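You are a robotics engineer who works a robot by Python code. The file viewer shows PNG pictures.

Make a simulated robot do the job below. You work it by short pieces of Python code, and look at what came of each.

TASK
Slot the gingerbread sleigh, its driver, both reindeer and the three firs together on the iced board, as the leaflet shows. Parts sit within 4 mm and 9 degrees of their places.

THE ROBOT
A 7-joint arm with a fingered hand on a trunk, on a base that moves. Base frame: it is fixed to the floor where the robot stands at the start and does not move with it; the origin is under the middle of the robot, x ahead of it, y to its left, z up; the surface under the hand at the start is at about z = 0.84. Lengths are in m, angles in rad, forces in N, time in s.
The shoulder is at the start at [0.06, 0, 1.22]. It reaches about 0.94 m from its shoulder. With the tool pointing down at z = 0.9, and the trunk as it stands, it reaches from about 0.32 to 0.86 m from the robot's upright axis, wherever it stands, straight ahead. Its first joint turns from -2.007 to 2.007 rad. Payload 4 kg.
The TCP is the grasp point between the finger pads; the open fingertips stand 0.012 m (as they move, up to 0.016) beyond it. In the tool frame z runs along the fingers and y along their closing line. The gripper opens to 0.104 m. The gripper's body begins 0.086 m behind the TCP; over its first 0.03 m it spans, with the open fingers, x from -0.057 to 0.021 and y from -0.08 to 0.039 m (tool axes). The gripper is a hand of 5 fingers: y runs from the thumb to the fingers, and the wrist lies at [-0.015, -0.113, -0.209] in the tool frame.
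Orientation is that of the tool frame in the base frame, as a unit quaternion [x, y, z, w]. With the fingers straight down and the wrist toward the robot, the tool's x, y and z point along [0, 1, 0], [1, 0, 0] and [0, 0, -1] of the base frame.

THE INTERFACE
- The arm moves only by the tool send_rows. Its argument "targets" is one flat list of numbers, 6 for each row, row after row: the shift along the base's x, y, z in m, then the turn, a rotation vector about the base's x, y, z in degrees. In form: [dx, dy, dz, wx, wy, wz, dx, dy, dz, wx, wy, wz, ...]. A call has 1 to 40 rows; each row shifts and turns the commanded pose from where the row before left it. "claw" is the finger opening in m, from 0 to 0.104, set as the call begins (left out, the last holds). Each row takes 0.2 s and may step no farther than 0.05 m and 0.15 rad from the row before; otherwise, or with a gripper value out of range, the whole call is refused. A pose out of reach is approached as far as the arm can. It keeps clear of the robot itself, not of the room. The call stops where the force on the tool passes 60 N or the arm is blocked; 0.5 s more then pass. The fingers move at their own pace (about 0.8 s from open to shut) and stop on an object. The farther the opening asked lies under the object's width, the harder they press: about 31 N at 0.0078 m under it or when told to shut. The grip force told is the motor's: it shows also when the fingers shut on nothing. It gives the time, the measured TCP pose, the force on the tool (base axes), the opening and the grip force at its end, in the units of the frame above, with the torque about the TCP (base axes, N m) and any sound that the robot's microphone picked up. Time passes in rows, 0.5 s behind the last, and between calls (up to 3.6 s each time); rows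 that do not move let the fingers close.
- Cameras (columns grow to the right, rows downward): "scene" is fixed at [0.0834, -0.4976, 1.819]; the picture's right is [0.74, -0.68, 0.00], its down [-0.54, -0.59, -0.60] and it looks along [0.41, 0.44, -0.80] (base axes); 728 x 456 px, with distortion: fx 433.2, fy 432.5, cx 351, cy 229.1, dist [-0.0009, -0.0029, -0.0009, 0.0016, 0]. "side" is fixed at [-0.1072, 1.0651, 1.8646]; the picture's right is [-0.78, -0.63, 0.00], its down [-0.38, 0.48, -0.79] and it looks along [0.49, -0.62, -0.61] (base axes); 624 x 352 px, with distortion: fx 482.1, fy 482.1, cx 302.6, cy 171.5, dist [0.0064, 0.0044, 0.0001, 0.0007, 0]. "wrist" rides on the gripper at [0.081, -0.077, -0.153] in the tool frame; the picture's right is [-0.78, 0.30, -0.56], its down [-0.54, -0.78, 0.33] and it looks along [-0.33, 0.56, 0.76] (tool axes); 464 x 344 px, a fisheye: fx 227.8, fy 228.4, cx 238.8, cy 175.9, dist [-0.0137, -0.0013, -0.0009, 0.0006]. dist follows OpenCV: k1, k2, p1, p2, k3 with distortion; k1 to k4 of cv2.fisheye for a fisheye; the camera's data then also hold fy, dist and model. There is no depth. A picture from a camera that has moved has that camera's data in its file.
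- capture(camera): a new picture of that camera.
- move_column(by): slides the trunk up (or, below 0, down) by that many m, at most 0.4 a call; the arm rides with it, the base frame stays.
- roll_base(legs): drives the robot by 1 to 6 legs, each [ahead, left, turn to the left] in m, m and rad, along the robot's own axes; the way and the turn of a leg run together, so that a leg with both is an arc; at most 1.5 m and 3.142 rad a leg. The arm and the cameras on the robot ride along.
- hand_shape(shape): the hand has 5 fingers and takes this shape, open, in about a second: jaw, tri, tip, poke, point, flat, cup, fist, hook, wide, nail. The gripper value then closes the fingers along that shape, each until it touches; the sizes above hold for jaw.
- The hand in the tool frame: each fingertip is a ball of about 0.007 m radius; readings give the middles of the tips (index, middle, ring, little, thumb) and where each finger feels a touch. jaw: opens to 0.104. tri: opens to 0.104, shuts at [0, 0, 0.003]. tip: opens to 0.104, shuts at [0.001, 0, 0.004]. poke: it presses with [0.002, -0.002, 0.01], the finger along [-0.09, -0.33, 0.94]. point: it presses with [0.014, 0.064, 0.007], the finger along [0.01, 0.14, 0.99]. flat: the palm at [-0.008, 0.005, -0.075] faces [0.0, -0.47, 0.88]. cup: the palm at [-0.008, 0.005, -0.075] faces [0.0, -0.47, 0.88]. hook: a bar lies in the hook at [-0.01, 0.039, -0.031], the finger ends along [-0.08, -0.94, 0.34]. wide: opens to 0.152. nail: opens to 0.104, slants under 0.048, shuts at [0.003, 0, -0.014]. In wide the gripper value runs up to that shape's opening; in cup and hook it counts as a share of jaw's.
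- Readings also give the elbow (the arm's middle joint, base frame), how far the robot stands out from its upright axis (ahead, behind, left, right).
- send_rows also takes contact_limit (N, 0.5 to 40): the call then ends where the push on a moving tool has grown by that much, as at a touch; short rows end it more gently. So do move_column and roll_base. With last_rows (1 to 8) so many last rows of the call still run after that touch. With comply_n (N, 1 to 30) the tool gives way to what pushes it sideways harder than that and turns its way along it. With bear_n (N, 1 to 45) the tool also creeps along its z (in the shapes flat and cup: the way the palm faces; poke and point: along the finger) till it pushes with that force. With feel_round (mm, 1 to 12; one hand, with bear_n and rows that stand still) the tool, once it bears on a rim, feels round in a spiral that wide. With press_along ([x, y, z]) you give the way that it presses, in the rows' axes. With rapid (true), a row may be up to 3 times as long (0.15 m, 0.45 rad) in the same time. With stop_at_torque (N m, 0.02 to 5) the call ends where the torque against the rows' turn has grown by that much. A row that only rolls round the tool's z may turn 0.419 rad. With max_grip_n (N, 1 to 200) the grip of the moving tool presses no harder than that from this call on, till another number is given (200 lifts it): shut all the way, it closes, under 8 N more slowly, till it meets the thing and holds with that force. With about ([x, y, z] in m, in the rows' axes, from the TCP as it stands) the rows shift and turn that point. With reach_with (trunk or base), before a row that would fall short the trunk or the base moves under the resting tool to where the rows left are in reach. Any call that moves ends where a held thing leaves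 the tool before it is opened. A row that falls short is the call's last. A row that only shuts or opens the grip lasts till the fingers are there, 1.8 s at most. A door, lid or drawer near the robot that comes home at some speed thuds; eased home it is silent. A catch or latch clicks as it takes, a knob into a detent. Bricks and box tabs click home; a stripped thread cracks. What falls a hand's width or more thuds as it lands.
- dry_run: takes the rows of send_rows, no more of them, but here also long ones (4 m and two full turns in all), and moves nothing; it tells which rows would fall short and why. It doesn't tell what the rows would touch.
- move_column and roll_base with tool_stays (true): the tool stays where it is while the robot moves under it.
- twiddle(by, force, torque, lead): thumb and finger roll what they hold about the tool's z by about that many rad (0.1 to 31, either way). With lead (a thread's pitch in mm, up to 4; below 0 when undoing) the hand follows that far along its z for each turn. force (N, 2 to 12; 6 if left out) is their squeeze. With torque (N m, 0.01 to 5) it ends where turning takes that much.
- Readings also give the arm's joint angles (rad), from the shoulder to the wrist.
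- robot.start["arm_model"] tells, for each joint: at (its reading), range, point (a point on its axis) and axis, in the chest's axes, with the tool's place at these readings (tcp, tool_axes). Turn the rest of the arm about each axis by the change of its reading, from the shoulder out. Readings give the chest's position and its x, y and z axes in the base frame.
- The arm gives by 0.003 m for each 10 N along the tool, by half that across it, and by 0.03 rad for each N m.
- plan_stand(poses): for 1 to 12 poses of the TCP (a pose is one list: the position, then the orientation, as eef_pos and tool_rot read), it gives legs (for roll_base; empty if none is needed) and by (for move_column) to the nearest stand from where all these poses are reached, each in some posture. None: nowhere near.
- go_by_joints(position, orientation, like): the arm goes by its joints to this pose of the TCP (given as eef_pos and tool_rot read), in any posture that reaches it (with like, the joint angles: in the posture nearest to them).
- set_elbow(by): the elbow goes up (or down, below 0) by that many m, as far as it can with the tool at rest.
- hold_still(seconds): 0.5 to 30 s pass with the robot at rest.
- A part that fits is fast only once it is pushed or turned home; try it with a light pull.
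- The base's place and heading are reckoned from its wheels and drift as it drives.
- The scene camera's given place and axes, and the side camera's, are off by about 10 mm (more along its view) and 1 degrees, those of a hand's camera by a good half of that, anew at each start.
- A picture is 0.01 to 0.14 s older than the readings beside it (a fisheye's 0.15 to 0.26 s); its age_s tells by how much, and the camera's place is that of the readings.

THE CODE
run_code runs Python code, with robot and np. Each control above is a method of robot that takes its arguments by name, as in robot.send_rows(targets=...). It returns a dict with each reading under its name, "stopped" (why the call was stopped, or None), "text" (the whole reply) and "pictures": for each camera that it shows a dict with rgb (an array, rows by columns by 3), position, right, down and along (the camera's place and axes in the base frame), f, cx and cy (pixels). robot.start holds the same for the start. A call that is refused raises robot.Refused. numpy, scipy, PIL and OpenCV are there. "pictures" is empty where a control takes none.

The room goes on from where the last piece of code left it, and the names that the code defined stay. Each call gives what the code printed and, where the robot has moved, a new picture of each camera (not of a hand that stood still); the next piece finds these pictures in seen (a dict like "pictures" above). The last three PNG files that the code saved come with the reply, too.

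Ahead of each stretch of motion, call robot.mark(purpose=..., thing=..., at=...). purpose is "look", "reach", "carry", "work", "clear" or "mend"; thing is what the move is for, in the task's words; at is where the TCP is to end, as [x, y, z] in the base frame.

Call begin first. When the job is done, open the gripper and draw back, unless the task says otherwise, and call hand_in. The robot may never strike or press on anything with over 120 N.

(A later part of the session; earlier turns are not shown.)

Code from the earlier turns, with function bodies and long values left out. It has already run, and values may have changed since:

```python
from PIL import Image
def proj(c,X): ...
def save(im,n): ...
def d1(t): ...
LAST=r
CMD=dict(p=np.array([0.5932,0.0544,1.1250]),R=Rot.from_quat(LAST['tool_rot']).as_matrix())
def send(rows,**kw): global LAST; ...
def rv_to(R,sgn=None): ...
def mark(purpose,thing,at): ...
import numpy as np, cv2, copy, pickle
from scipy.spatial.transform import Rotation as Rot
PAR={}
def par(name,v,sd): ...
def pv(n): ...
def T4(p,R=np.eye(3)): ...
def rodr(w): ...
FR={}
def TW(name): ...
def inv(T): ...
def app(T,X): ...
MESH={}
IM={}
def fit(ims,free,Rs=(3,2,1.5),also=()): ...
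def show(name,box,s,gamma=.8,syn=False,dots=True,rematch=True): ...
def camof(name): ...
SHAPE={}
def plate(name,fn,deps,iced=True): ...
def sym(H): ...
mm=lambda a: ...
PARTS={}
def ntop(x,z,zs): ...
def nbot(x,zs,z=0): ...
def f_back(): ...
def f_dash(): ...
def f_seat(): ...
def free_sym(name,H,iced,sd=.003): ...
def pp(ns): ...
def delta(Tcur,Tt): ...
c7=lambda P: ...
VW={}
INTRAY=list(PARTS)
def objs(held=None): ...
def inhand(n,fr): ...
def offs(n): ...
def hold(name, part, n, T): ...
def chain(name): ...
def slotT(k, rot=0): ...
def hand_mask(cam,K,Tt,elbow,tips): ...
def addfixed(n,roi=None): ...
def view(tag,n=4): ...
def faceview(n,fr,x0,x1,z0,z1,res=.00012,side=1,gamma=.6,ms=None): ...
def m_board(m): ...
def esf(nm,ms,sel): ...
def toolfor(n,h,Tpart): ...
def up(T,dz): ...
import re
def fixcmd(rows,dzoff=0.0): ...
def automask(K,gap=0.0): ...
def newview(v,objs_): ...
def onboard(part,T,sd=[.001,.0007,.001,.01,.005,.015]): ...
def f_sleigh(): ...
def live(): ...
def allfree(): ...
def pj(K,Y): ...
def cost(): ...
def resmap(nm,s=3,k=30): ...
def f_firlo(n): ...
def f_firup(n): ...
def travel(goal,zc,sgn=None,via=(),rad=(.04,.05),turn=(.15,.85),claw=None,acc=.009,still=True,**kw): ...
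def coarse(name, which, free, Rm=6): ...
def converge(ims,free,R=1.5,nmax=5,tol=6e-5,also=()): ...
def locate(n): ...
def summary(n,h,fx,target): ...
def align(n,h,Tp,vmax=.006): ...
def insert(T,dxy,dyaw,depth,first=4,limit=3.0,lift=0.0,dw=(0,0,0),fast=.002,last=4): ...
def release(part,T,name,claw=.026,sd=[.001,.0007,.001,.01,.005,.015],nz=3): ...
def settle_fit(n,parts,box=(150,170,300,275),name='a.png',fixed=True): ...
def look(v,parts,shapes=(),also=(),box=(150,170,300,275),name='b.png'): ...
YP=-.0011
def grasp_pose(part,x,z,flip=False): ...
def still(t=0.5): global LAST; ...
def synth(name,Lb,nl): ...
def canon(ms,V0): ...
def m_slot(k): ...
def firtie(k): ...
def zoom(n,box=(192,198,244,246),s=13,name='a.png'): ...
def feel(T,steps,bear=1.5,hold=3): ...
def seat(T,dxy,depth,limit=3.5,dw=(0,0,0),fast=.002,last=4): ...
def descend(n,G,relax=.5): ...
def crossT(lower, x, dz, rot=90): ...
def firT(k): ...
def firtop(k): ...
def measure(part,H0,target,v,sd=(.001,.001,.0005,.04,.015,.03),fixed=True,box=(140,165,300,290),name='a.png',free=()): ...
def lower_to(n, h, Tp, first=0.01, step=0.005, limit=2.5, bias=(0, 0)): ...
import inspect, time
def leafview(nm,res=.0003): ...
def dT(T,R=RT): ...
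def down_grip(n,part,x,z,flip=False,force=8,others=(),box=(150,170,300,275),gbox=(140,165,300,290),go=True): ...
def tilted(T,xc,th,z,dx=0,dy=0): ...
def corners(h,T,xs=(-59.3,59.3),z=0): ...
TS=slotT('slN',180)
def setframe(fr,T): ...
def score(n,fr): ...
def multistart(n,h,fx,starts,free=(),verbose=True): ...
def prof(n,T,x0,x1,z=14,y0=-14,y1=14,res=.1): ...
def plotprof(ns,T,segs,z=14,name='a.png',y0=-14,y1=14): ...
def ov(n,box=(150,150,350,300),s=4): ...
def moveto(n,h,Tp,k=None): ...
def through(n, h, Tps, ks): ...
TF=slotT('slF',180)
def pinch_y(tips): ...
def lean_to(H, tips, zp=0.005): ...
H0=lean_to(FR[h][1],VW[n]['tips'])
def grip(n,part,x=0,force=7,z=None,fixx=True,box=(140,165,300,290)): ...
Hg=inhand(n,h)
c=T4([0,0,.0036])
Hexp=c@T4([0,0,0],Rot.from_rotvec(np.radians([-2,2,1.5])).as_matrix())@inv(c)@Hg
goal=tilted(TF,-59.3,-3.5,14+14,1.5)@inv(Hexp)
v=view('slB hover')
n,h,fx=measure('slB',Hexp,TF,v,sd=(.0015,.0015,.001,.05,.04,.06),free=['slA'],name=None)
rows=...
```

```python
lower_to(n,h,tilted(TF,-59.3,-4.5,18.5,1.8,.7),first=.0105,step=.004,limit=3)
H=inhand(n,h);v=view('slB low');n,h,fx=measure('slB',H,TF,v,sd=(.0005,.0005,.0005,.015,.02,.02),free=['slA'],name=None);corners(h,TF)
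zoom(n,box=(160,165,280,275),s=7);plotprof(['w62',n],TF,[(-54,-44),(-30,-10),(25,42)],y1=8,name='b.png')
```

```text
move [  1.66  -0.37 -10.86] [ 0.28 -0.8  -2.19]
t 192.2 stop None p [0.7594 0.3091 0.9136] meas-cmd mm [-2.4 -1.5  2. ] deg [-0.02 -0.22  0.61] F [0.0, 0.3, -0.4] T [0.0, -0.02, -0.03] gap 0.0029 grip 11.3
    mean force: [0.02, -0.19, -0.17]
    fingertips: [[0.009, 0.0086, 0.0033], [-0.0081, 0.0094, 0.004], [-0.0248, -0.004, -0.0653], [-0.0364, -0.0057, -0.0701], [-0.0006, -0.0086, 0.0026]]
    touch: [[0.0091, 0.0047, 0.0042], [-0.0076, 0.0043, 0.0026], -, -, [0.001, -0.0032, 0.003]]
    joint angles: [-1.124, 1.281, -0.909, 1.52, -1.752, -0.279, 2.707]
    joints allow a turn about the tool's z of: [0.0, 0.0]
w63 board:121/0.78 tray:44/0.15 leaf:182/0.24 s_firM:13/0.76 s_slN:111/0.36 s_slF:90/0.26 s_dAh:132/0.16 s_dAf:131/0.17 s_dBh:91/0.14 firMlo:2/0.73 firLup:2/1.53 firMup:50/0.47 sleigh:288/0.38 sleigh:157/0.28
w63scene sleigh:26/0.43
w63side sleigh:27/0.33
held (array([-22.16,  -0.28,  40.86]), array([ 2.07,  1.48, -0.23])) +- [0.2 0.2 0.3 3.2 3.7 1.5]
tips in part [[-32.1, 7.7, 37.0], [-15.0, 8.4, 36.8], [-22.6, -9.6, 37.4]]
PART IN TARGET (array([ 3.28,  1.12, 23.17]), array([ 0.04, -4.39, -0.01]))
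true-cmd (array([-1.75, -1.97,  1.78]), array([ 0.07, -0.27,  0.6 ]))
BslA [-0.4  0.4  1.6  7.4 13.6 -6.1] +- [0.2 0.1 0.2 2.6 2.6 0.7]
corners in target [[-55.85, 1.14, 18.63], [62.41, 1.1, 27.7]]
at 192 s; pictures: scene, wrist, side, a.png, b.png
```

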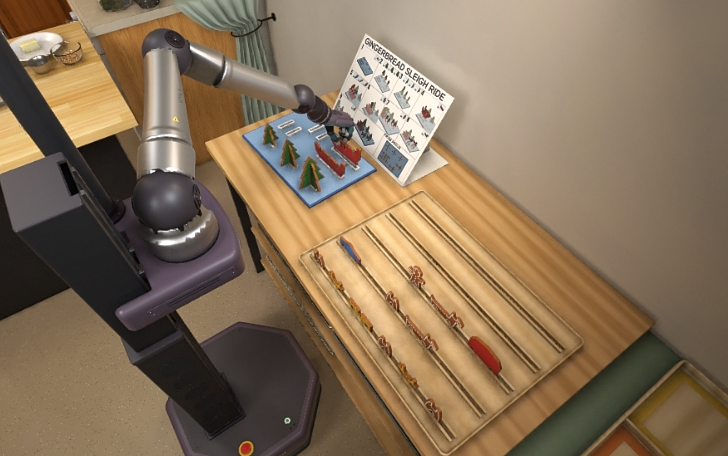

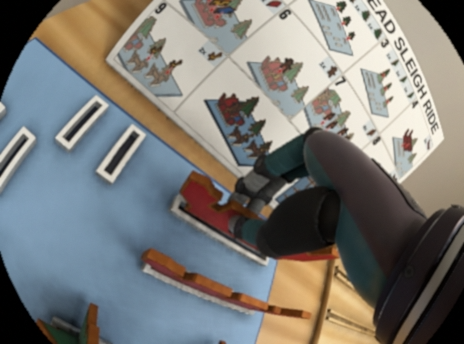

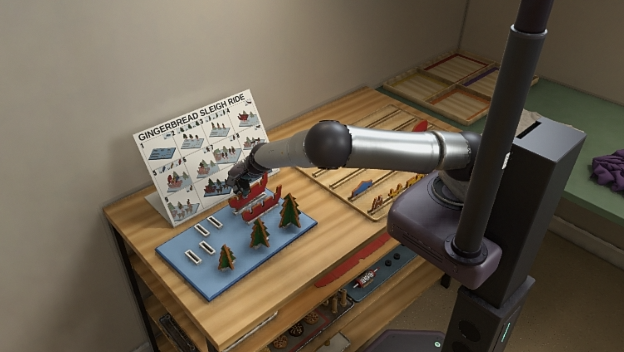

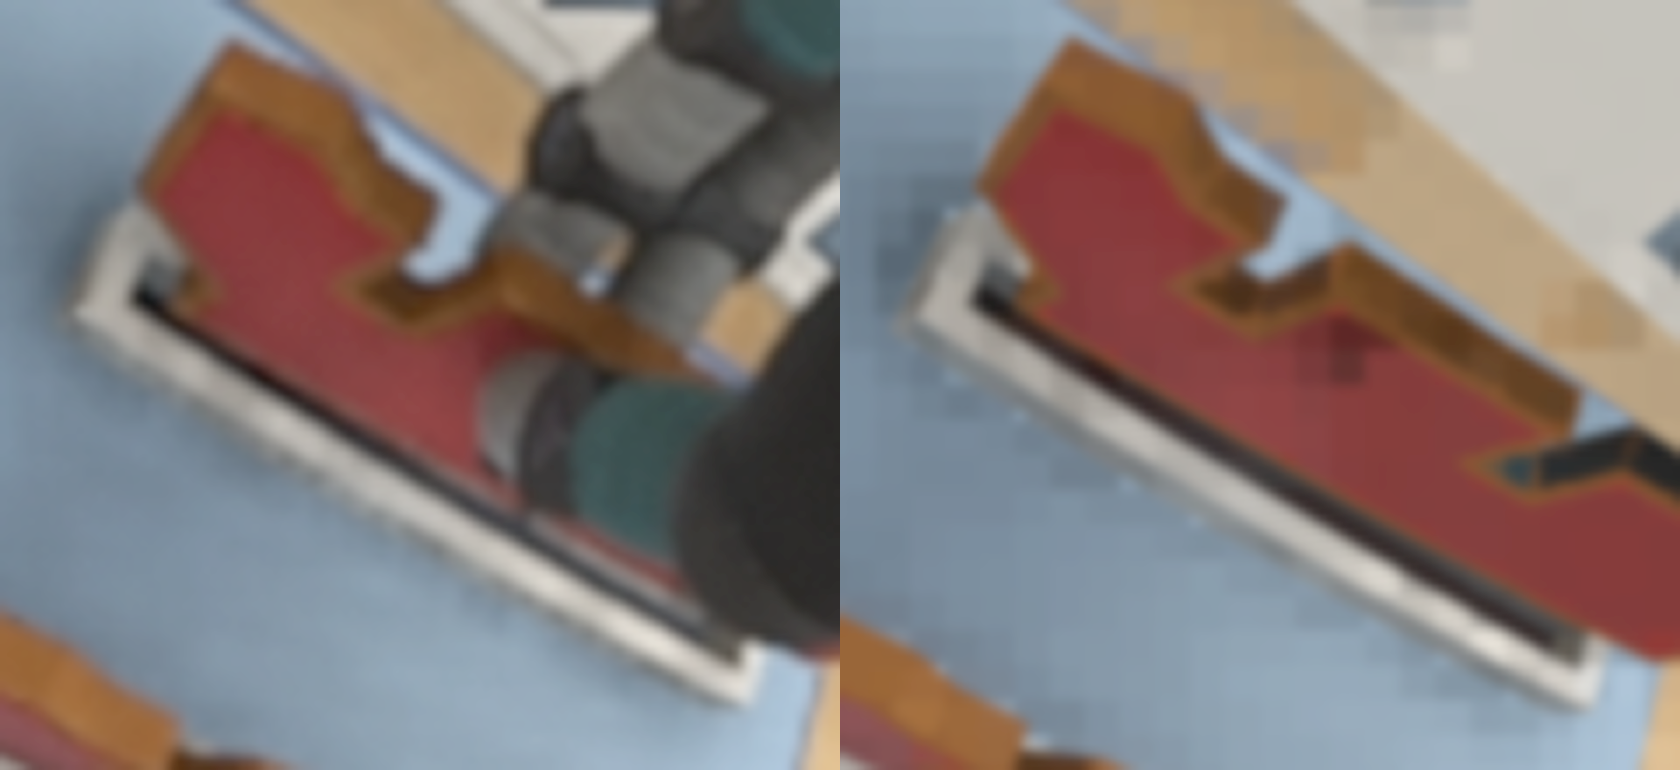

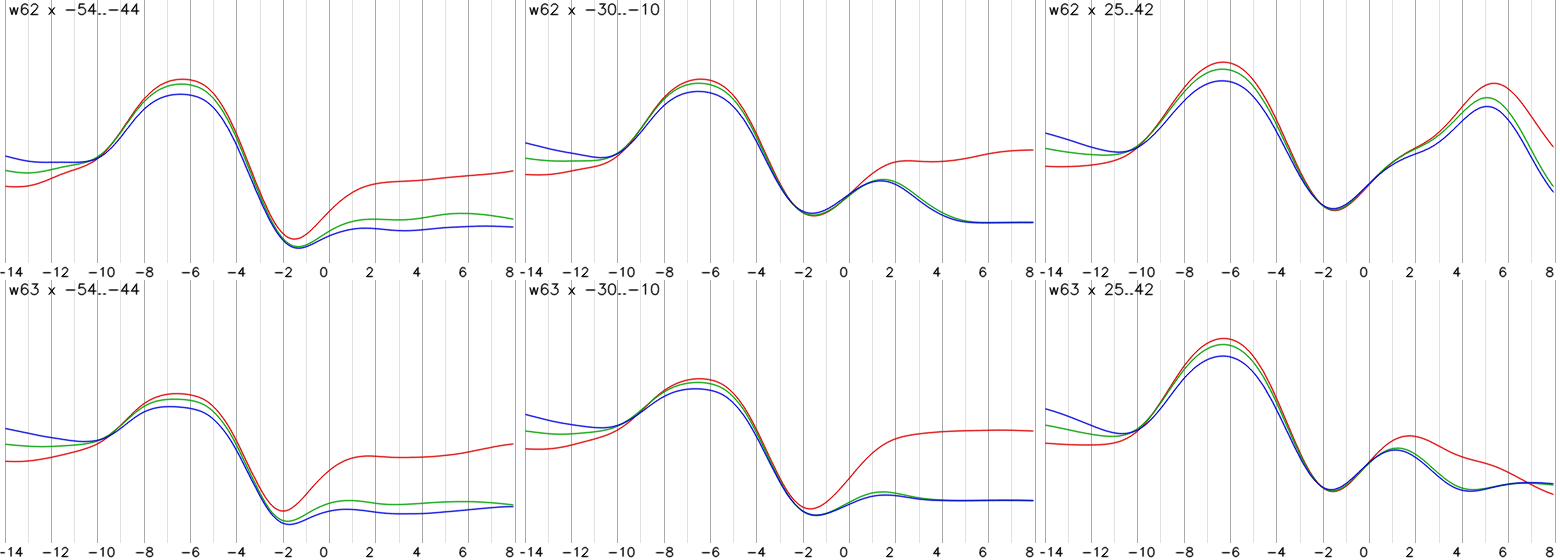

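```python
mark('work','sleigh side',CMD['p']+[0,0,-.017])
rows=through(n,h,[tilted(TF,-59.3,-4.4,17.6,2.6,.55),tilted(TF,-59.3,-4.4,13.5,2.6,.55),tilted(TF,-59.3,-4.4,10.5,1.2,.55)],[1,4,3])+[np.zeros(6)]*2
r=send(rows,contact_limit=1.8)
if r['stopped']: fixcmd(rows,0)
H=inhand(n,h);v=view('slB corner');n,h,fx=measure('slB',H,TF,v,sd=(.0005,.0005,.0005,.015,.03,.02),free=['slA'],name=None);corners(h,TF)
zoom(n,box=(160,165,280,275),s=7)
```

```text
leg [-0.47  0.91 -1.02] [-0.01  0.04  0.01]
  leg [-0.   0.  -4.1] [0. 0. 0.]
  leg [ 0.13  1.4  -3.  ] [0. 0. 0.]
t 194.4 stop None p [0.7594 0.3135 0.9066] meas-cmd mm [-2.   0.6  3.1] deg [-0.01 -0.26  0.6 ] F [-0.1, -0.1, -0.6] T [0.0, -0.02, 0.0] gap 0.0029 grip 11.9
    mean force: [0.02, -0.11, -0.17]
    fingertips: [[0.009, 0.0086, 0.0033], [-0.0081, 0.0094, 0.004], [-0.0248, -0.004, -0.0653], [-0.0364, -0.0057, -0.0701], [-0.0006, -0.0086, 0.0026]]
    touch: [[0.0095, 0.0039, 0.0035], [-0.0082, 0.0044, 0.0036], -, -, [0.0012, -0.0036, 0.0028]]
    joint angles: [-1.126, 1.3, -0.906, 1.508, -1.747, -0.274, 2.719]
    joints allow a turn about the tool's z of: [0.0, 0.0]
w64 board:132/0.74 tray:39/0.19 leaf:187/0.25 s_firM:13/0.63 s_slN:107/0.25 s_slF:33/0.23 s_dAh:137/0.23 s_dAf:134/0.18 s_dBh:96/0.11 firMlo:2/0.46 firMup:43/0.47 sleigh:289/0.36 sleigh:156/0.31
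w64scene sleigh:22/0.41
w64side sleigh:18/0.19
held (array([-22.  ,  -0.48,  40.88]), array([ 2.26,  1.65, -0.34])) +- [0.2 0.2 0.3 3.5 3.8 1.5]
tips in part [[-32.0, 7.8, 37.0], [-14.9, 8.5, 36.8], [-22.5, -9.5, 37.3]]
PART IN TARGET (array([-0.45,  0.7 , 16.09]), array([-0.18, -4.28,  0.11]))
true-cmd (array([-1.31, -0.66,  2.84]), array([ 0.02, -0.28,  0.62]))
BslA [ 0.   0.6  1.6 11.1  3.9 -7.6] +- [0.2 0.1 0.2 2.5 2.5 0.7]
corners in target [[-59.59, 0.58, 11.66], [58.68, 0.82, 20.51]]
at 194 s; pictures: scene, wrist, side, a.png
```

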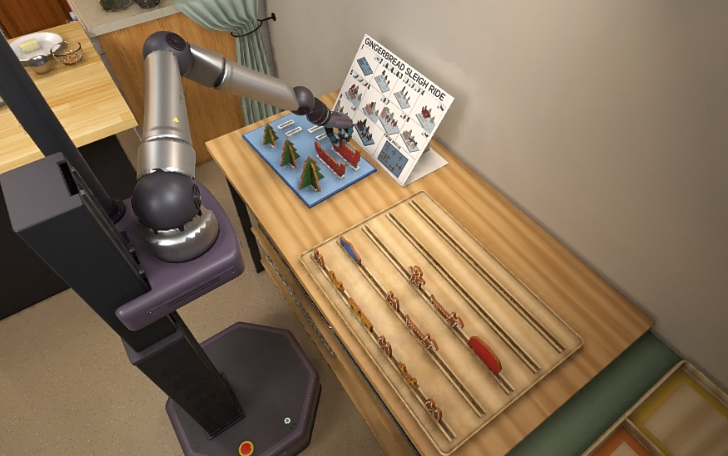

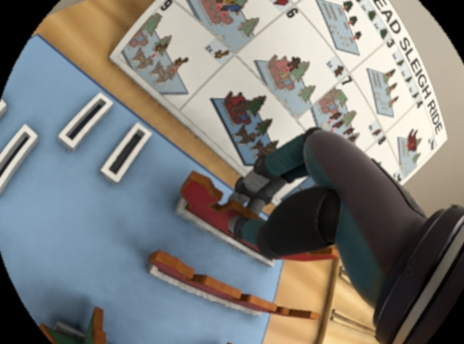

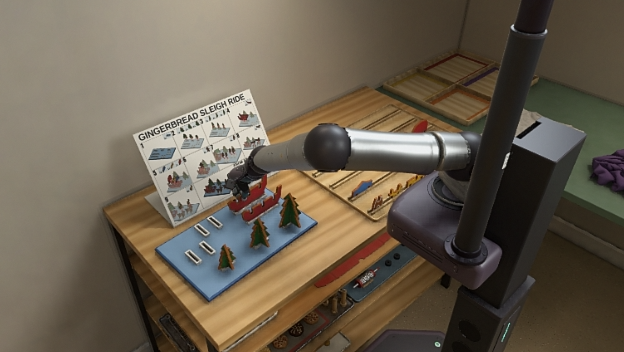

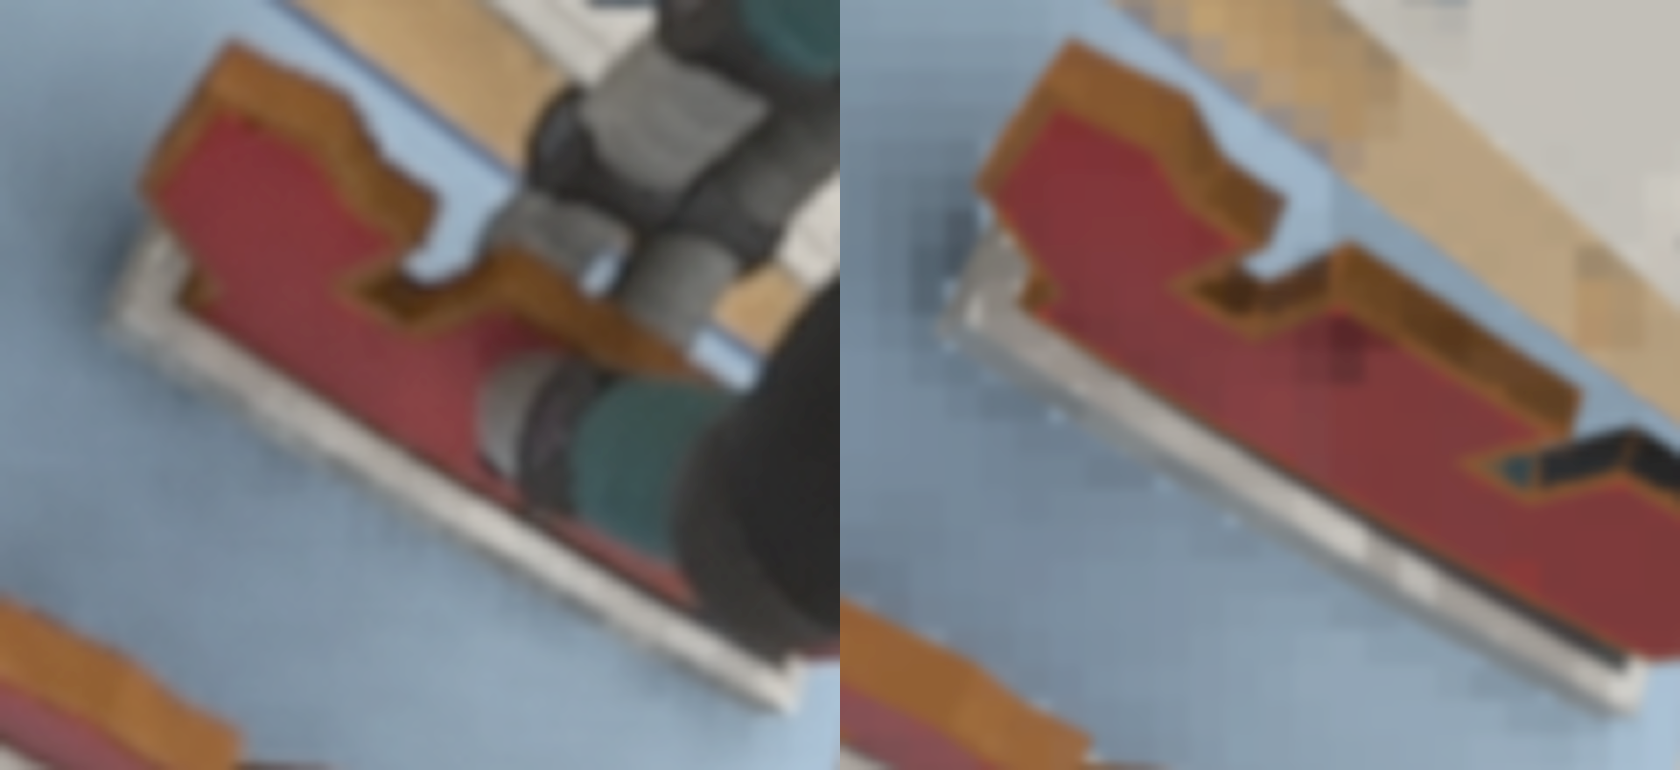

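```python
rows=through(n,h,[tilted(TF,-59.3,-3.6,10.3,0,.5),tilted(TF,-59.3,0,9,0.1,.3),tilted(TF,-59.3,0,3.5,0.1,.3)],[2,5,5])+[np.zeros(6)]*2
r=send(rows,contact_limit=3)
if r['stopped']: fixcmd(rows,0)
H=inhand(n,h);v=view('slB in');n,h,fx=measure('slB',H,TF,v,sd=(.0005,.0005,.0005,.015,.03,.02),free=['slA'],name=None);corners(h,TF)
zoom(n,box=(160,165,345,285),s=5)
```

```text
leg [-0.35 -0.76 -1.76] [ 0.66 -0.24 -0.1 ]
  leg [-0.44 -2.66 -3.49] [ 3.59 -0.33 -0.  ]
  leg [-0.   0.  -5.5] [0. 0. 0.]
t 197.7 stop stopped in row 14: the force on the tool changed by as much as was asked; the commanded pose now lies on the row's line, as far along as the tool got p [0.7585 0.3085 0.8975] meas-cmd mm [-2.9 -4.4 -6. ] deg [ 4.29 -0.43  0.17] F [0.2, 0.3, -0.2] T [0.02, -0.01, 0.04] gap 0.0028 grip 11.9
    mean force: [0.77, 0.24, 3.03]
    fingertips: [[0.009, 0.0086, 0.0033], [-0.0082, 0.0092, 0.0035], [-0.0248, -0.004, -0.0653], [-0.0364, -0.0057, -0.0701], [-0.0006, -0.0086, 0.0026]]
    touch: [[0.0095, 0.0035, 0.0043], [-0.0082, 0.0048, 0.0028], -, -, [0.0012, -0.0029, 0.0032]]
    joint angles: [-1.002, 1.21, -0.721, 1.534, -1.525, -0.164, 2.395]
    joints allow a turn about the tool's z of: [0.0, 0.0]
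    stopped in row 14: the force on the tool changed by as much as was asked; the commanded pose now lies on the row's line, as far along as the tool got
w65 board:138/0.64 tray:18/0.15 leaf:192/0.27 s_firM:16/0.36 s_slN:112/0.26 s_slF:21/0.49 s_dAh:137/0.18 s_dAf:134/0.15 s_dBh:100/0.15 s_dBf:1/0.16 firMup:42/0.42 sleigh:298/0.35 sleigh:153/0.30
w65scene sleigh:29/0.31
w65side sleigh:16/0.30
held (array([-21.71,   0.13,  40.7 ]), array([ 1.48,  2.03, -0.65])) +- [0.2 0.2 0.3 3.4 4.3 1.6]
tips in part [[-31.9, 7.9, 36.5], [-14.7, 8.3, 36.9], [-22.5, -9.5, 37.1]]
PART IN TARGET (array([-0.38,  0.38,  5.18]), array([ 0.47,  0.3 , -0.01]))
true-cmd (array([-1.46, -0.4 , -0.45]), array([-0.03, -0.02,  0.25]))
BslA [-0.4  0.5  1.8  7.7 11.3 -6.9] +- [0.2 0.1 0.2 2.3 2.6 0.6]
corners in target [[-59.68, 0.39, 5.5], [58.92, 0.37, 4.87]]
at 198 s; pictures: scene, wrist, side, a.png
```

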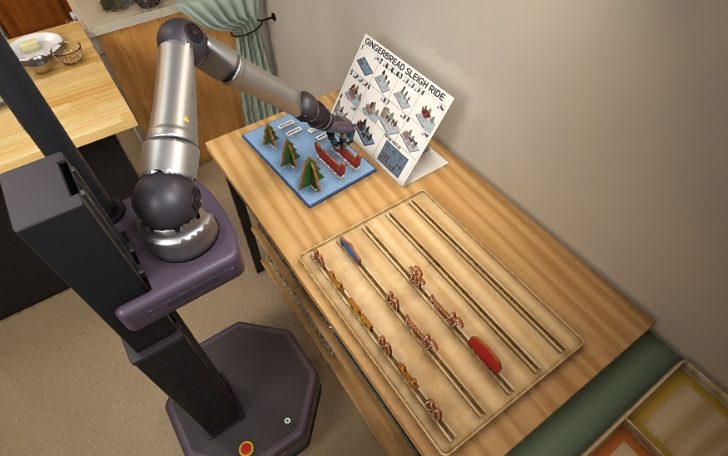

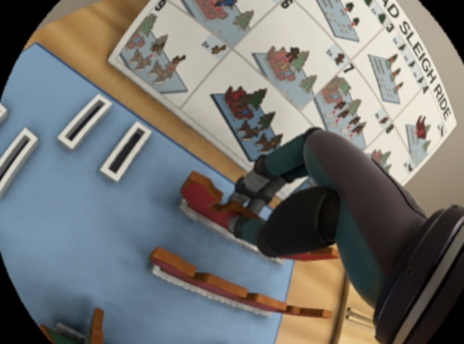

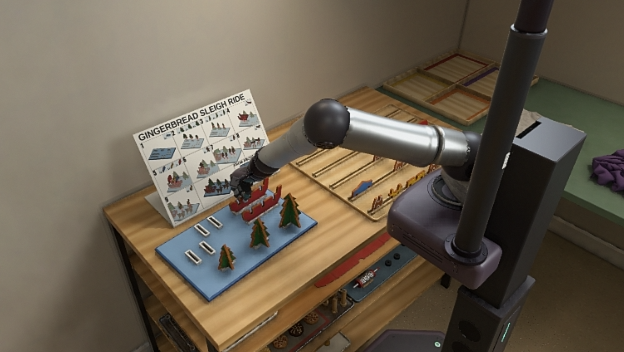

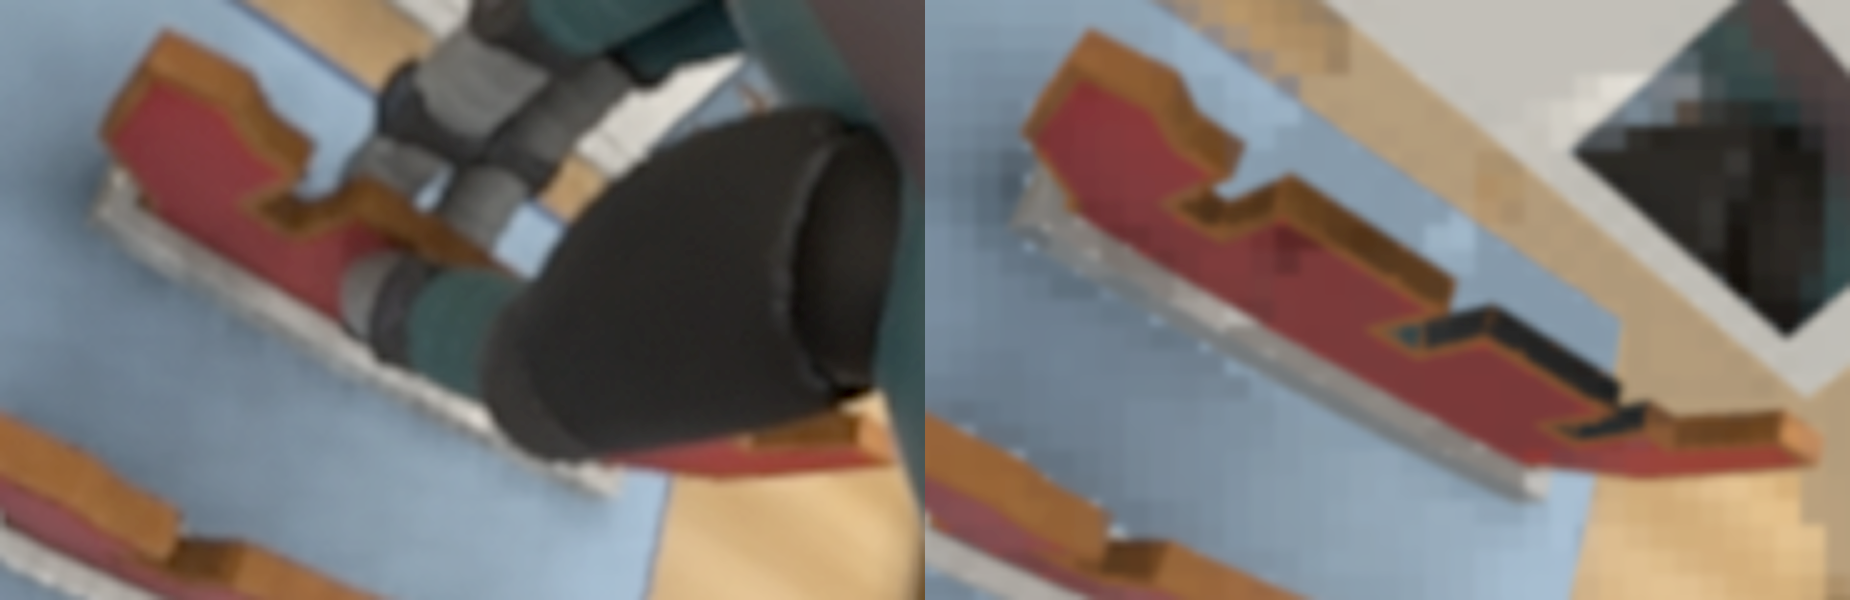

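```python
n=release('slB',up(TF,.005),'sleigh side')
settle_fit(n,['slB','slA'],box=(130,150,350,335),name=None);save(show(n,(130,150,350,335),7,gamma=.7,rematch=False),'a.png')
print(dT(inv(TF)@TW('BslB'),np.eye(3)),dT(inv(TS)@TW('BslA'),np.eye(3)))
for k in ['dash','seat','back']: print(k,(pv(k)*1e3).round(1),(SHAPE[k]()*1e3).round(1).tolist())
print((pv('cross')*1e3).round(1),(pv('notch')*1e3).round(1));print(live())
```

```text
t 199.5 stop None p [0.7585 0.3083 0.8975] meas-cmd mm [-2.2 -1.2  0. ] deg [0.05 0.13 0.29] F [-0.2, -0.5, 0.1] T [-0.02, 0.02, 0.0] gap 0.0268 grip 0.1
    mean force: [0.15, -0.06, -0.04]
    fingertips: [[0.009, 0.0197, 0.0037], [-0.0082, 0.02, 0.0037], [-0.0255, -0.007, -0.0561], [-0.0356, -0.0075, -0.062], [0.0003, -0.022, 0.0031]]
    joint angles: [-1.002, 1.21, -0.721, 1.534, -1.525, -0.164, 2.396]
    joints allow a turn about the tool's z of: [0.0, 0.0]
w66 board:126/0.63 tray:18/0.16 leaf:192/0.23 s_firM:15/0.36 s_slN:107/0.35 s_slF:41/0.24 s_dAh:137/0.18 s_dAf:134/0.18 s_dBh:97/0.16 s_dBf:1/0.26 firMlo:1/0.72 firMup:37/0.49 sleigh:275/0.33 sleigh:148/0.24
true-cmd (array([-1.51, -0.68, -0.36]), array([-0.05, -0.01,  0.26]))
BslB [ 0.   0.2 -0.3 -0.3  1.9 -3.1] +- [0.2 0.2 0.3 4.2 3.1 1.6]
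BslA [-0.3  0.4  1.6  5.6 12.  -7.4] +- [0.2 0.1 0.2 2.4 2.6 0.7]
(array([0.02, 0.24, 4.67]), array([-0.02,  0.11, -0.18])) (array([-0.31,  0.41,  6.15]), array([ 0.32,  0.69, -0.42]))
dash [32.3 22.7 37.1 50.4] [[25.3, 0.0], [25.3, 0.3], [25.3, 14.7], [34.2, 14.7], [34.2, 0.3], [34.2, 0.0], [45.8, 0.0], [45.8, 32.3], [22.7, 37.1], [0.0, 50.4], [-22.7, 37.1], [-45.8, 32.3], [-45.8, 0.0], [-34.2, 0.0], [-34.2, 0.3], [-34.2, 14.7], [-25.3, 14.7], [-25.3, 0.3], [-25.3, 0.0]]
seat [33.3 23.8] [[25.3, 0.0], [25.3, 0.3], [25.3, 14.7], [34.2, 14.7], [34.2, 0.3], [34.2, 0.0], [45.8, 0.0], [45.8, 33.3], [4.4, 33.3], [4.4, 33.0], [4.4, 23.8], [-4.4, 23.8], [-4.4, 33.0], [-4.4, 33.3], [-45.8, 33.3], [-45.8, 0.0], [-34.2, 0.0], [-34.2, 0.3], [-34.2, 14.7], [-25.3, 14.7], [-25.3, 0.3], [-25.3, 0.0]]
back [43.2 33.6 60.3 14.3 67. ] [[25.3, 0.0], [25.3, 0.3], [25.3, 14.7], [34.2, 14.7], [34.2, 0.3], [34.2, 0.0], [45.8, 0.0], [45.8, 43.2], [33.6, 60.3], [14.3, 67.0], [-14.3, 67.0], [-33.6, 60.3], [-45.8, 43.2], [-45.8, 0.0], [-34.2, 0.0], [-34.2, 0.3], [-34.2, 14.7], [-25.3, 14.7], [-25.3, 0.3], [-25.3, 0.0]]
[29.8 14.7 45.8] [4.4 0.  0.3]
['w0', 'w1', 'w2', 'sc0', 'sd0', 'sc1', 'w3', 'w5', 'w5scene', 'w5side', 'w9', 'w9scene', 'w9side', 'w10', 'w11', 'w12', 'w13', 'w13scene', 'w13side', 'w14', 'w14scene', 'w14side', 'w15', 'w15scene', 'w15side', 'w16', 'w16scene', 'w16side', 'w17', 'w18', 'w19', 'w20', 'w21', 'w21scene', 'w21side', 'w22', 'w22scene', 'w22side', 'w23', 'w23scene', 'w23side', 'w24', 'w24scene', 'w24side', 'w25', 'w25scene', 'w25side', 'w26', 'w26scene', 'w26side', 'w27', 'w27scene', 'w27side', 'w28', 'w28scene', 'w28side', 'w29', 'w30', 'w31', 'w32', 'w32scene', 'w32side', 'w33', 'w33scene', 'w33side', 'w34', 'w34scene', 'w34side', 'w35', 'w35scene', 'w35side', 'w36', 'w37',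 'w38', 'w39', 'w39scene', 'w39side', 'w40', 'w40scene', 'w40side', 'w41', 'w41scene', 'w41side', 'w42', 'w42scene', 'w42side', 'w43', 'w44', 'w45', 'w46', 'w46scene', 'w46side', 'w47', 'w47scene', 'w47side', 'w48', 'w48scene', 'w48side', 'w49', 'w49scene', 'w49side', 'w50', 'w51', 'w52', 'w53', 'w53scene', 'w53side', 'w54', 'w54scene', 'w54side', 'w55', 'w55scene', 'w55side', 'w56', 'w56scene', 'w56side', 'w57', 'w57scene', 'w57side', 'w58', 'w58scene', 'w58side', 'w59', 'w60', 'w61', 'w62', 'w62scene', 'w62side', 'w63', 'w63scene', 'w63side', 'w64', 'w64scene', 'w64side', 'w65', 'w65scene', 'w65side', 'w66', 'w66scene', 'w66side']
at 200 s; pictures: scene, wrist, side, a.png
```

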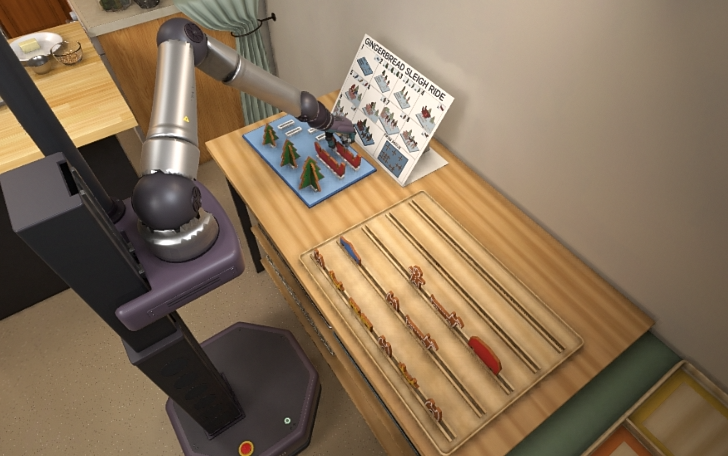

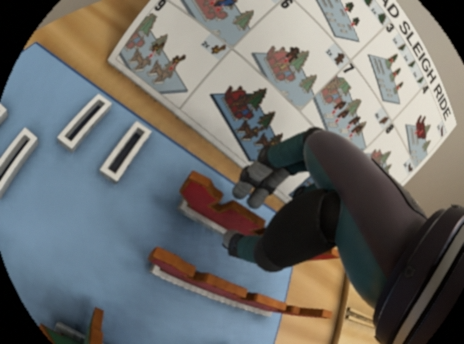

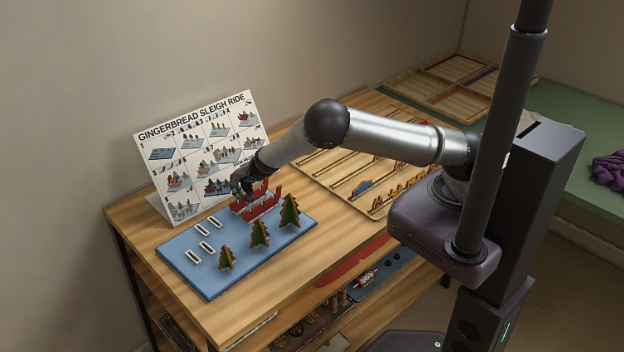

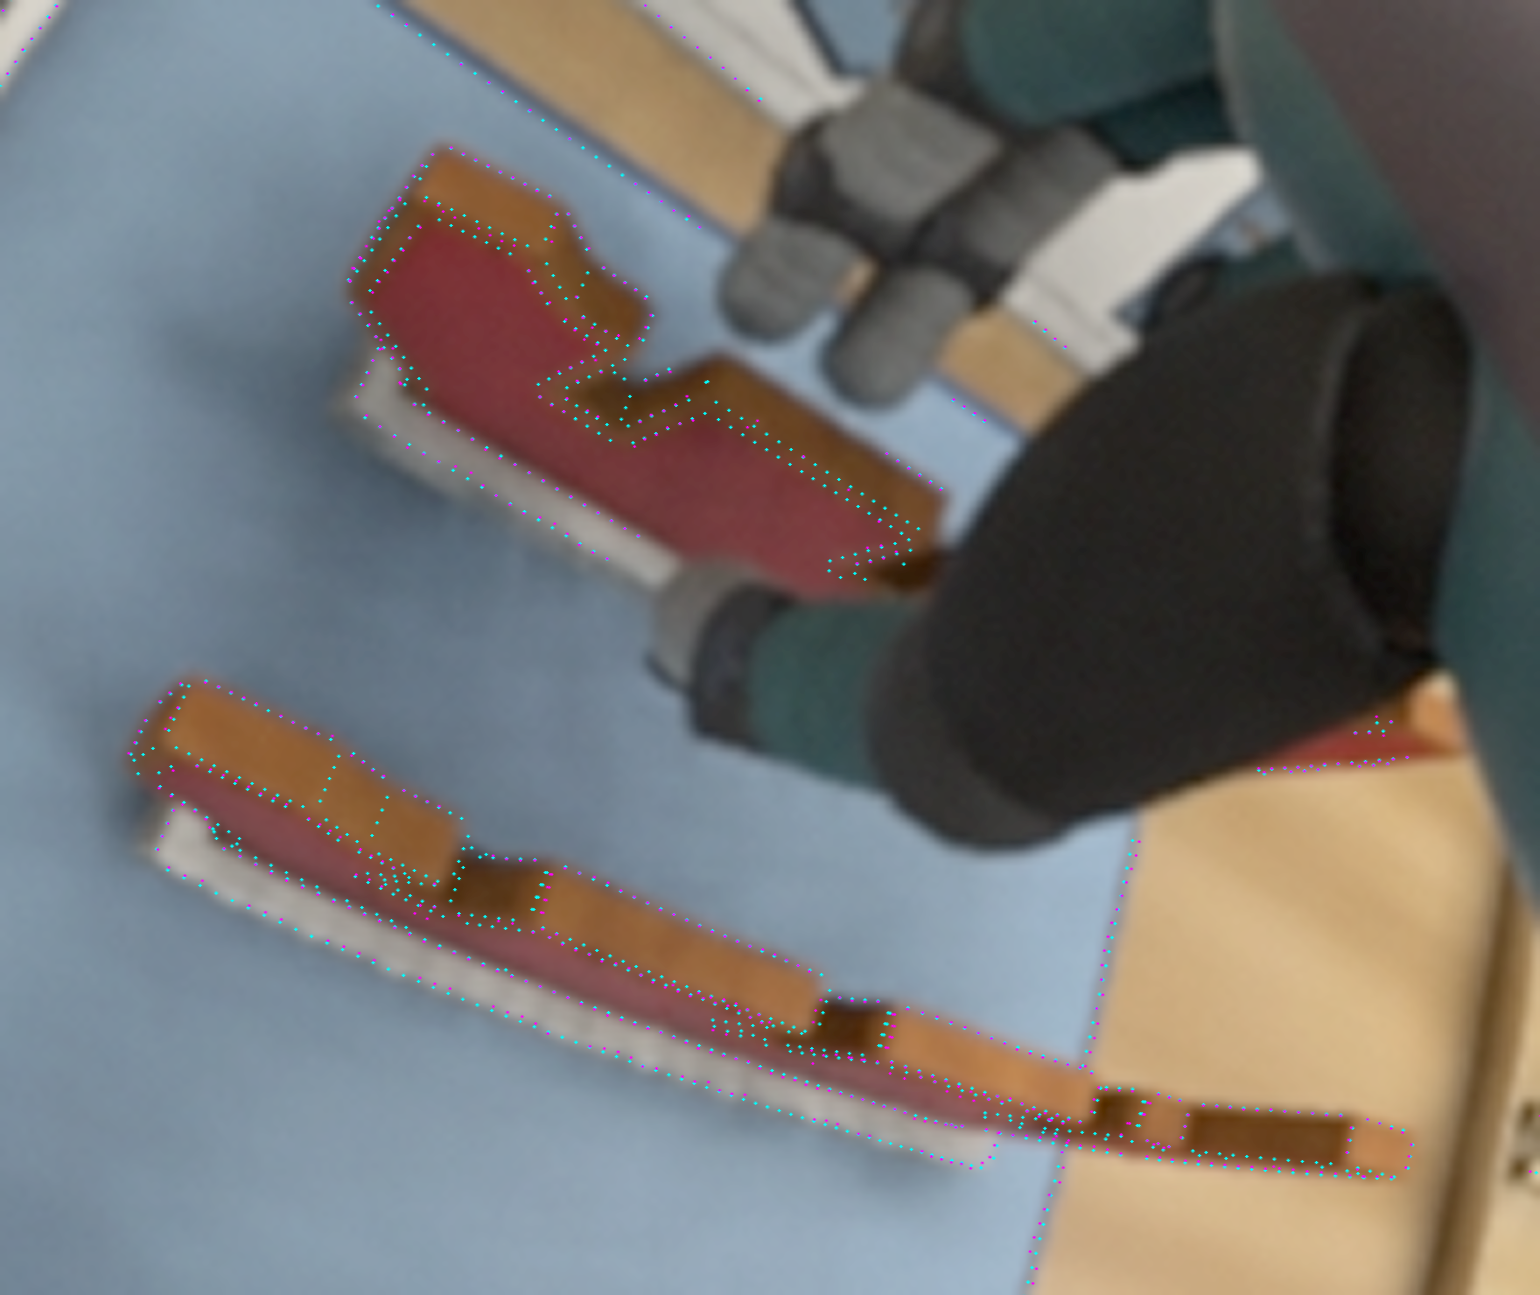

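```python
def bestviews(part,fr=None,k=3,views=None):
    fr=fr or 'T'+part;L=SHAPE[PARTS[part]]();out=[];T=TW(fr)
    for nm in (views or [x for x in IM if re.fullmatch(r'w\d+',x)]):
        if not any(o[1]==fr for o in IM[nm]['objs']): continue
        c=camof(nm);side=np.sign(app(inv(T),c['position'])[1]);X=app(T,np.c_[L[:,0],np.full(len(L),side*.003),L[:,1]])
        if ((X-c['position'])@np.array(c['along'])).min()<0.02: continue
        P_=proj(c,X);m=np.zeros(IM[nm]['mask'].shape,np.uint8);cv2.fillPoly(m,[np.round(P_).astype(np.int32)],1)
        A=abs(cv2.contourArea(P_.astype(np.float32)));vis=(m*IM[nm]['mask']).sum()
        if vis>30: out.append((vis*min(1,vis/max(A,1))**2,nm,side))
    out.sort(reverse=True);return out[:k]
def faces(part,k=3,res=.00018,pad=.008,views=None,fr=None,poly=True):
    ms=PARTS[part];L=SHAPE[ms]();fr=fr or 'T'+part;B=bestviews(part,fr,k,views);print(part,[(int(a),b,int(c)) for a,b,c in B])
    x0,x1=np.floor((L[:,0].min()-pad)*200)/200,np.ceil((L[:,0].max()+pad)*200)/200;z1=np.ceil((L[:,1].max()+pad)*200)/200
    return [faceview(nm,fr,x0,x1,-.005,z1,res,side=sd_,ms=ms if poly else None) for a,nm,sd_ in B]
def stack(rows):
    R_=[np.hstack(r) for r in rows];w=max(r.shape[1] for r in R_);return np.vstack([np.pad(r,((0,2),(0,w-r.shape[1]),(0,0))) for r in R_])
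save(stack([faces(p) for p in ['dash','seat','back']]),'a.png')
```

```text
dash [(2463, 'w19', 1), (2327, 'w18', 1), (1105, 'w17', 1)]
seat [(1372, 'w52', -1), (1351, 'w51', -1), (1033, 'w50', -1)]
back [(1634, 'w59', -1), (1539, 'w60', -1), (1476, 'w61', -1)]
at 200 s; pictures: a.png
```

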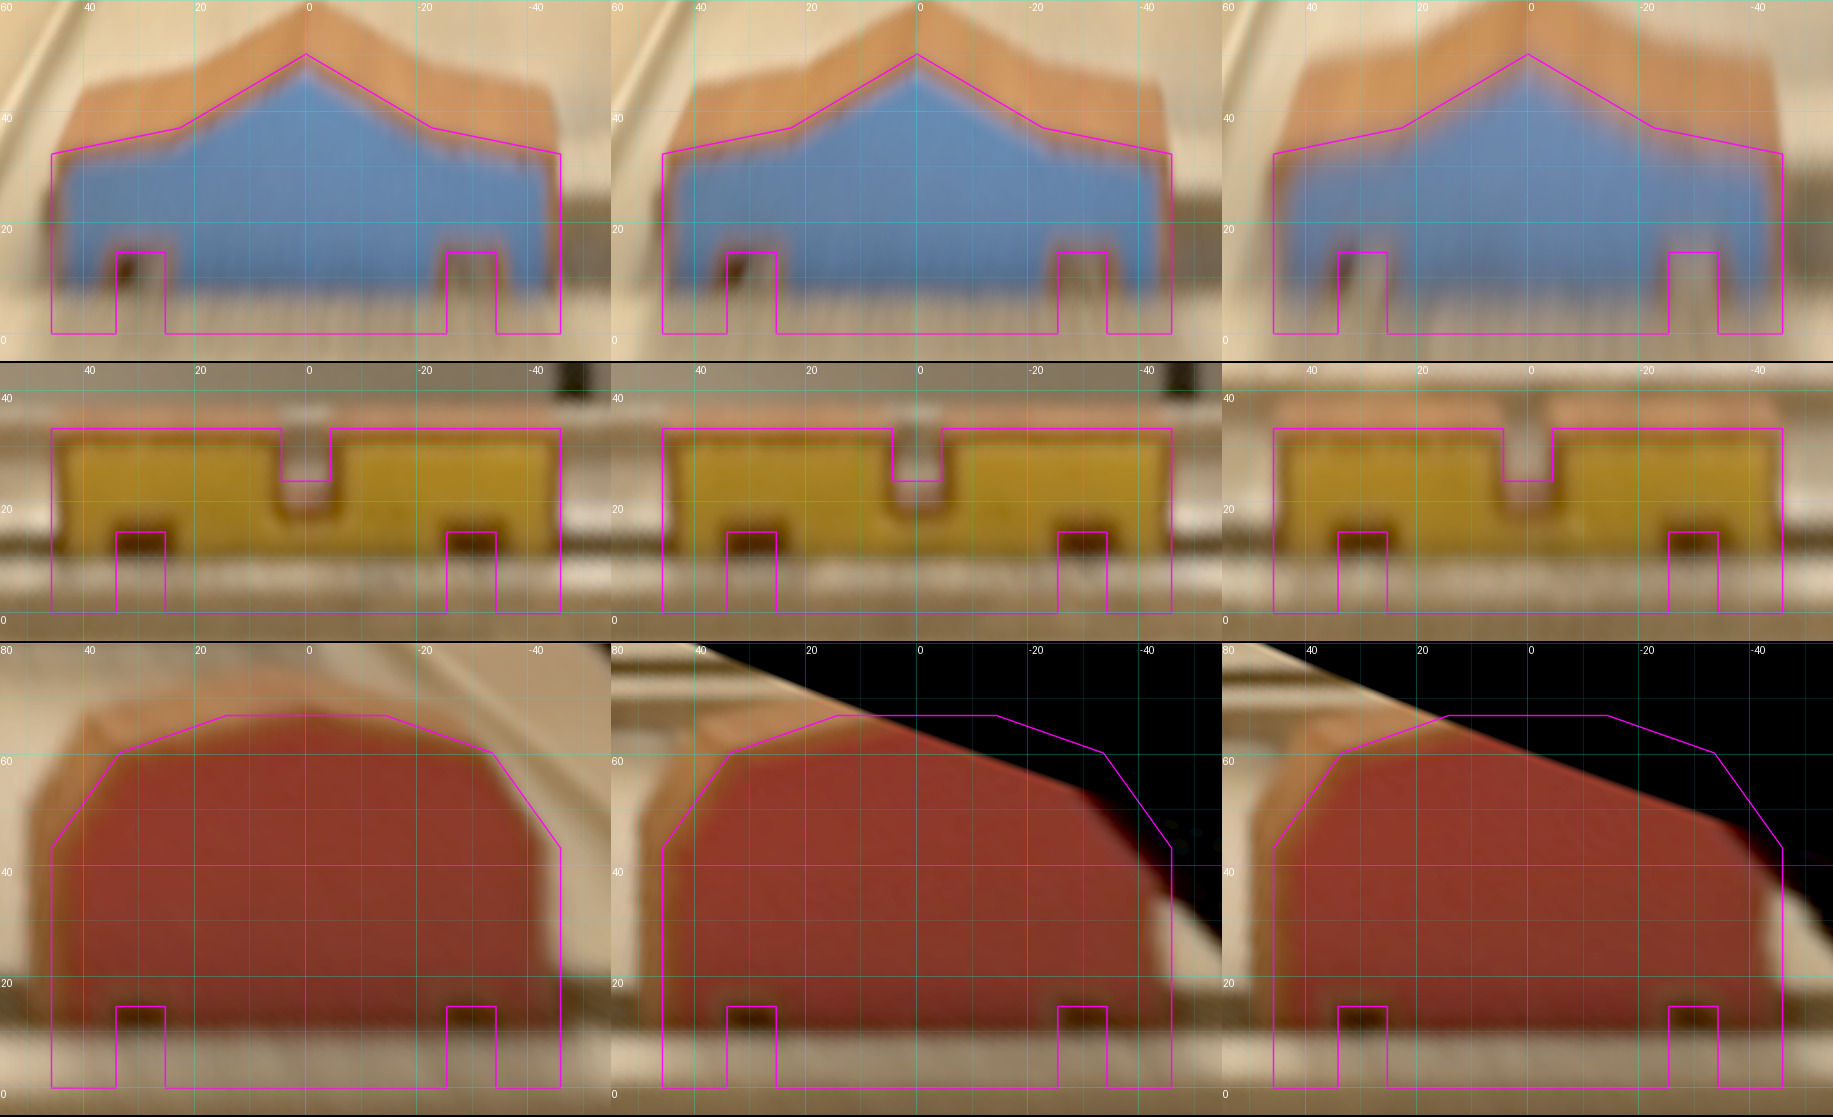

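```python
def f_back2():
    c,d,L=pv('cross');a,b,e,f_,g,t=pv('back')
    return np.array(list(nbot(c,d))+[(L,0),(L,a),(b,e),(f_,g),(0,t),(-f_,g),(-b,e),(-L,a),(-L,0)]+list(nbot(-c,d)))
print(np.round(np.array(nbot(.03,.015))*1e3,1).tolist(),MESH['back']['deps'])
par('back',mm([43.5,33.5,60.5,16,65,68.5]).ravel(),.003);plate('back',f_back2,['back','cross','notch'])
PAR['seat']['v'][1]=.0198;PAR['seat']['mu'][1]=.0198
TV=['w10','w11','w17','w18','w19','w29','w30','w36','w37','w43','w44','w50','w51','w59','w60']
t0=time.time();fit(TV,['t'+k for k in TV]+['back','seat','dash','cross','Tback','Tseat','Tdash'],Rs=(2.5,1.5));print(time.time()-t0)
pp(['back','seat','dash','cross','Tback','Tseat','Tdash'])
save(stack([faces(p,3,res=.00016) for p in ['driver','deerA','deerB']]),'a.png')
save(stack([sum([faces(p,2,res=.00016) for p in ps],[]) for ps in [['leg1','leg2'],['leg3','leg4'],['ant1','ant2']]]),'b.png')
```

```text
[[25.6, 0.0], [25.6, 0.3], [25.6, 15.0], [34.4, 15.0], [34.4, 0.3], [34.4, 0.0]] ['cross', 'back', 'notch', 'thick']
30.417927503585815
back [43.3 33.8 60.8 16.2 65.8 70.3] +- [0.3 0.2 0.1 2.9 0.8 0.4]
seat [32.8 18.8] +- [0.1 0.2]
dash [32.5 23.  36.9 50.1] +- [0.1 0.3 0.2 0.2]
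cross [29.8 15.2 45.5] +- [0.1 0.1 0. ]
Tback [-0.4 -0.4  0.  -7.5  0.  -1.3] +- [0.1 0.1 0.  1.6 0.  1.1]
Tseat [ -5.6  -0.8   0.  -10.8   0.    1.6] +- [0.1 0.1 0.  2.4 0.  0.9]
Tdash [-1.1  0.1  0.   8.5  0.   2. ] +- [0.  0.1 0.  3.  0.  0.6]
driver [(2047, 'w52', -1), (1985, 'w51', -1), (1471, 'w61', -1)]
deerA [(1935, 'w61', -1), (1913, 'w60', -1), (1661, 'w44', 1)]
deerB [(1472, 'w60', -1), (1446, 'w61', -1), (1434, 'w45', 1)]
leg1 [(193, 'w18', -1), (163, 'w19', -1)]
leg2 [(1112, 'w52', -1), (1086, 'w51', -1)]
leg3 [(698, 'w52', -1), (673, 'w51', -1)]
leg4 [(366, 'w59', -1), (124, 'w44', -1)]
ant1 [(792, 'w51', -1), (783, 'w52', -1)]
ant2 [(474, 'w59', -1), (438, 'w50', -1)]
at 200 s; pictures: none, as the robot has not moved
```

```python
import os;print(os.getcwd(),[(f,os.path.getsize(f),Image.open(f).size) for f in ['a.png','b.png']])
A=Image.open('a.png').convert('RGB');B_=Image.open('b.png').convert('RGB')
A.resize((1800,int(A.size[1]*1800/A.size[0])),Image.LANCZOS).save('c.png');B_.resize((1800,int(B_.size[1]*1800/B_.size[0])),Image.LANCZOS).save('d.png')
```

```text
/workdir/runs/start0 [('a.png', 2064849, (2250, 1444)), ('b.png', 1576008, (2248, 1193))]
at 200 s; pictures: c.png, d.png
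```

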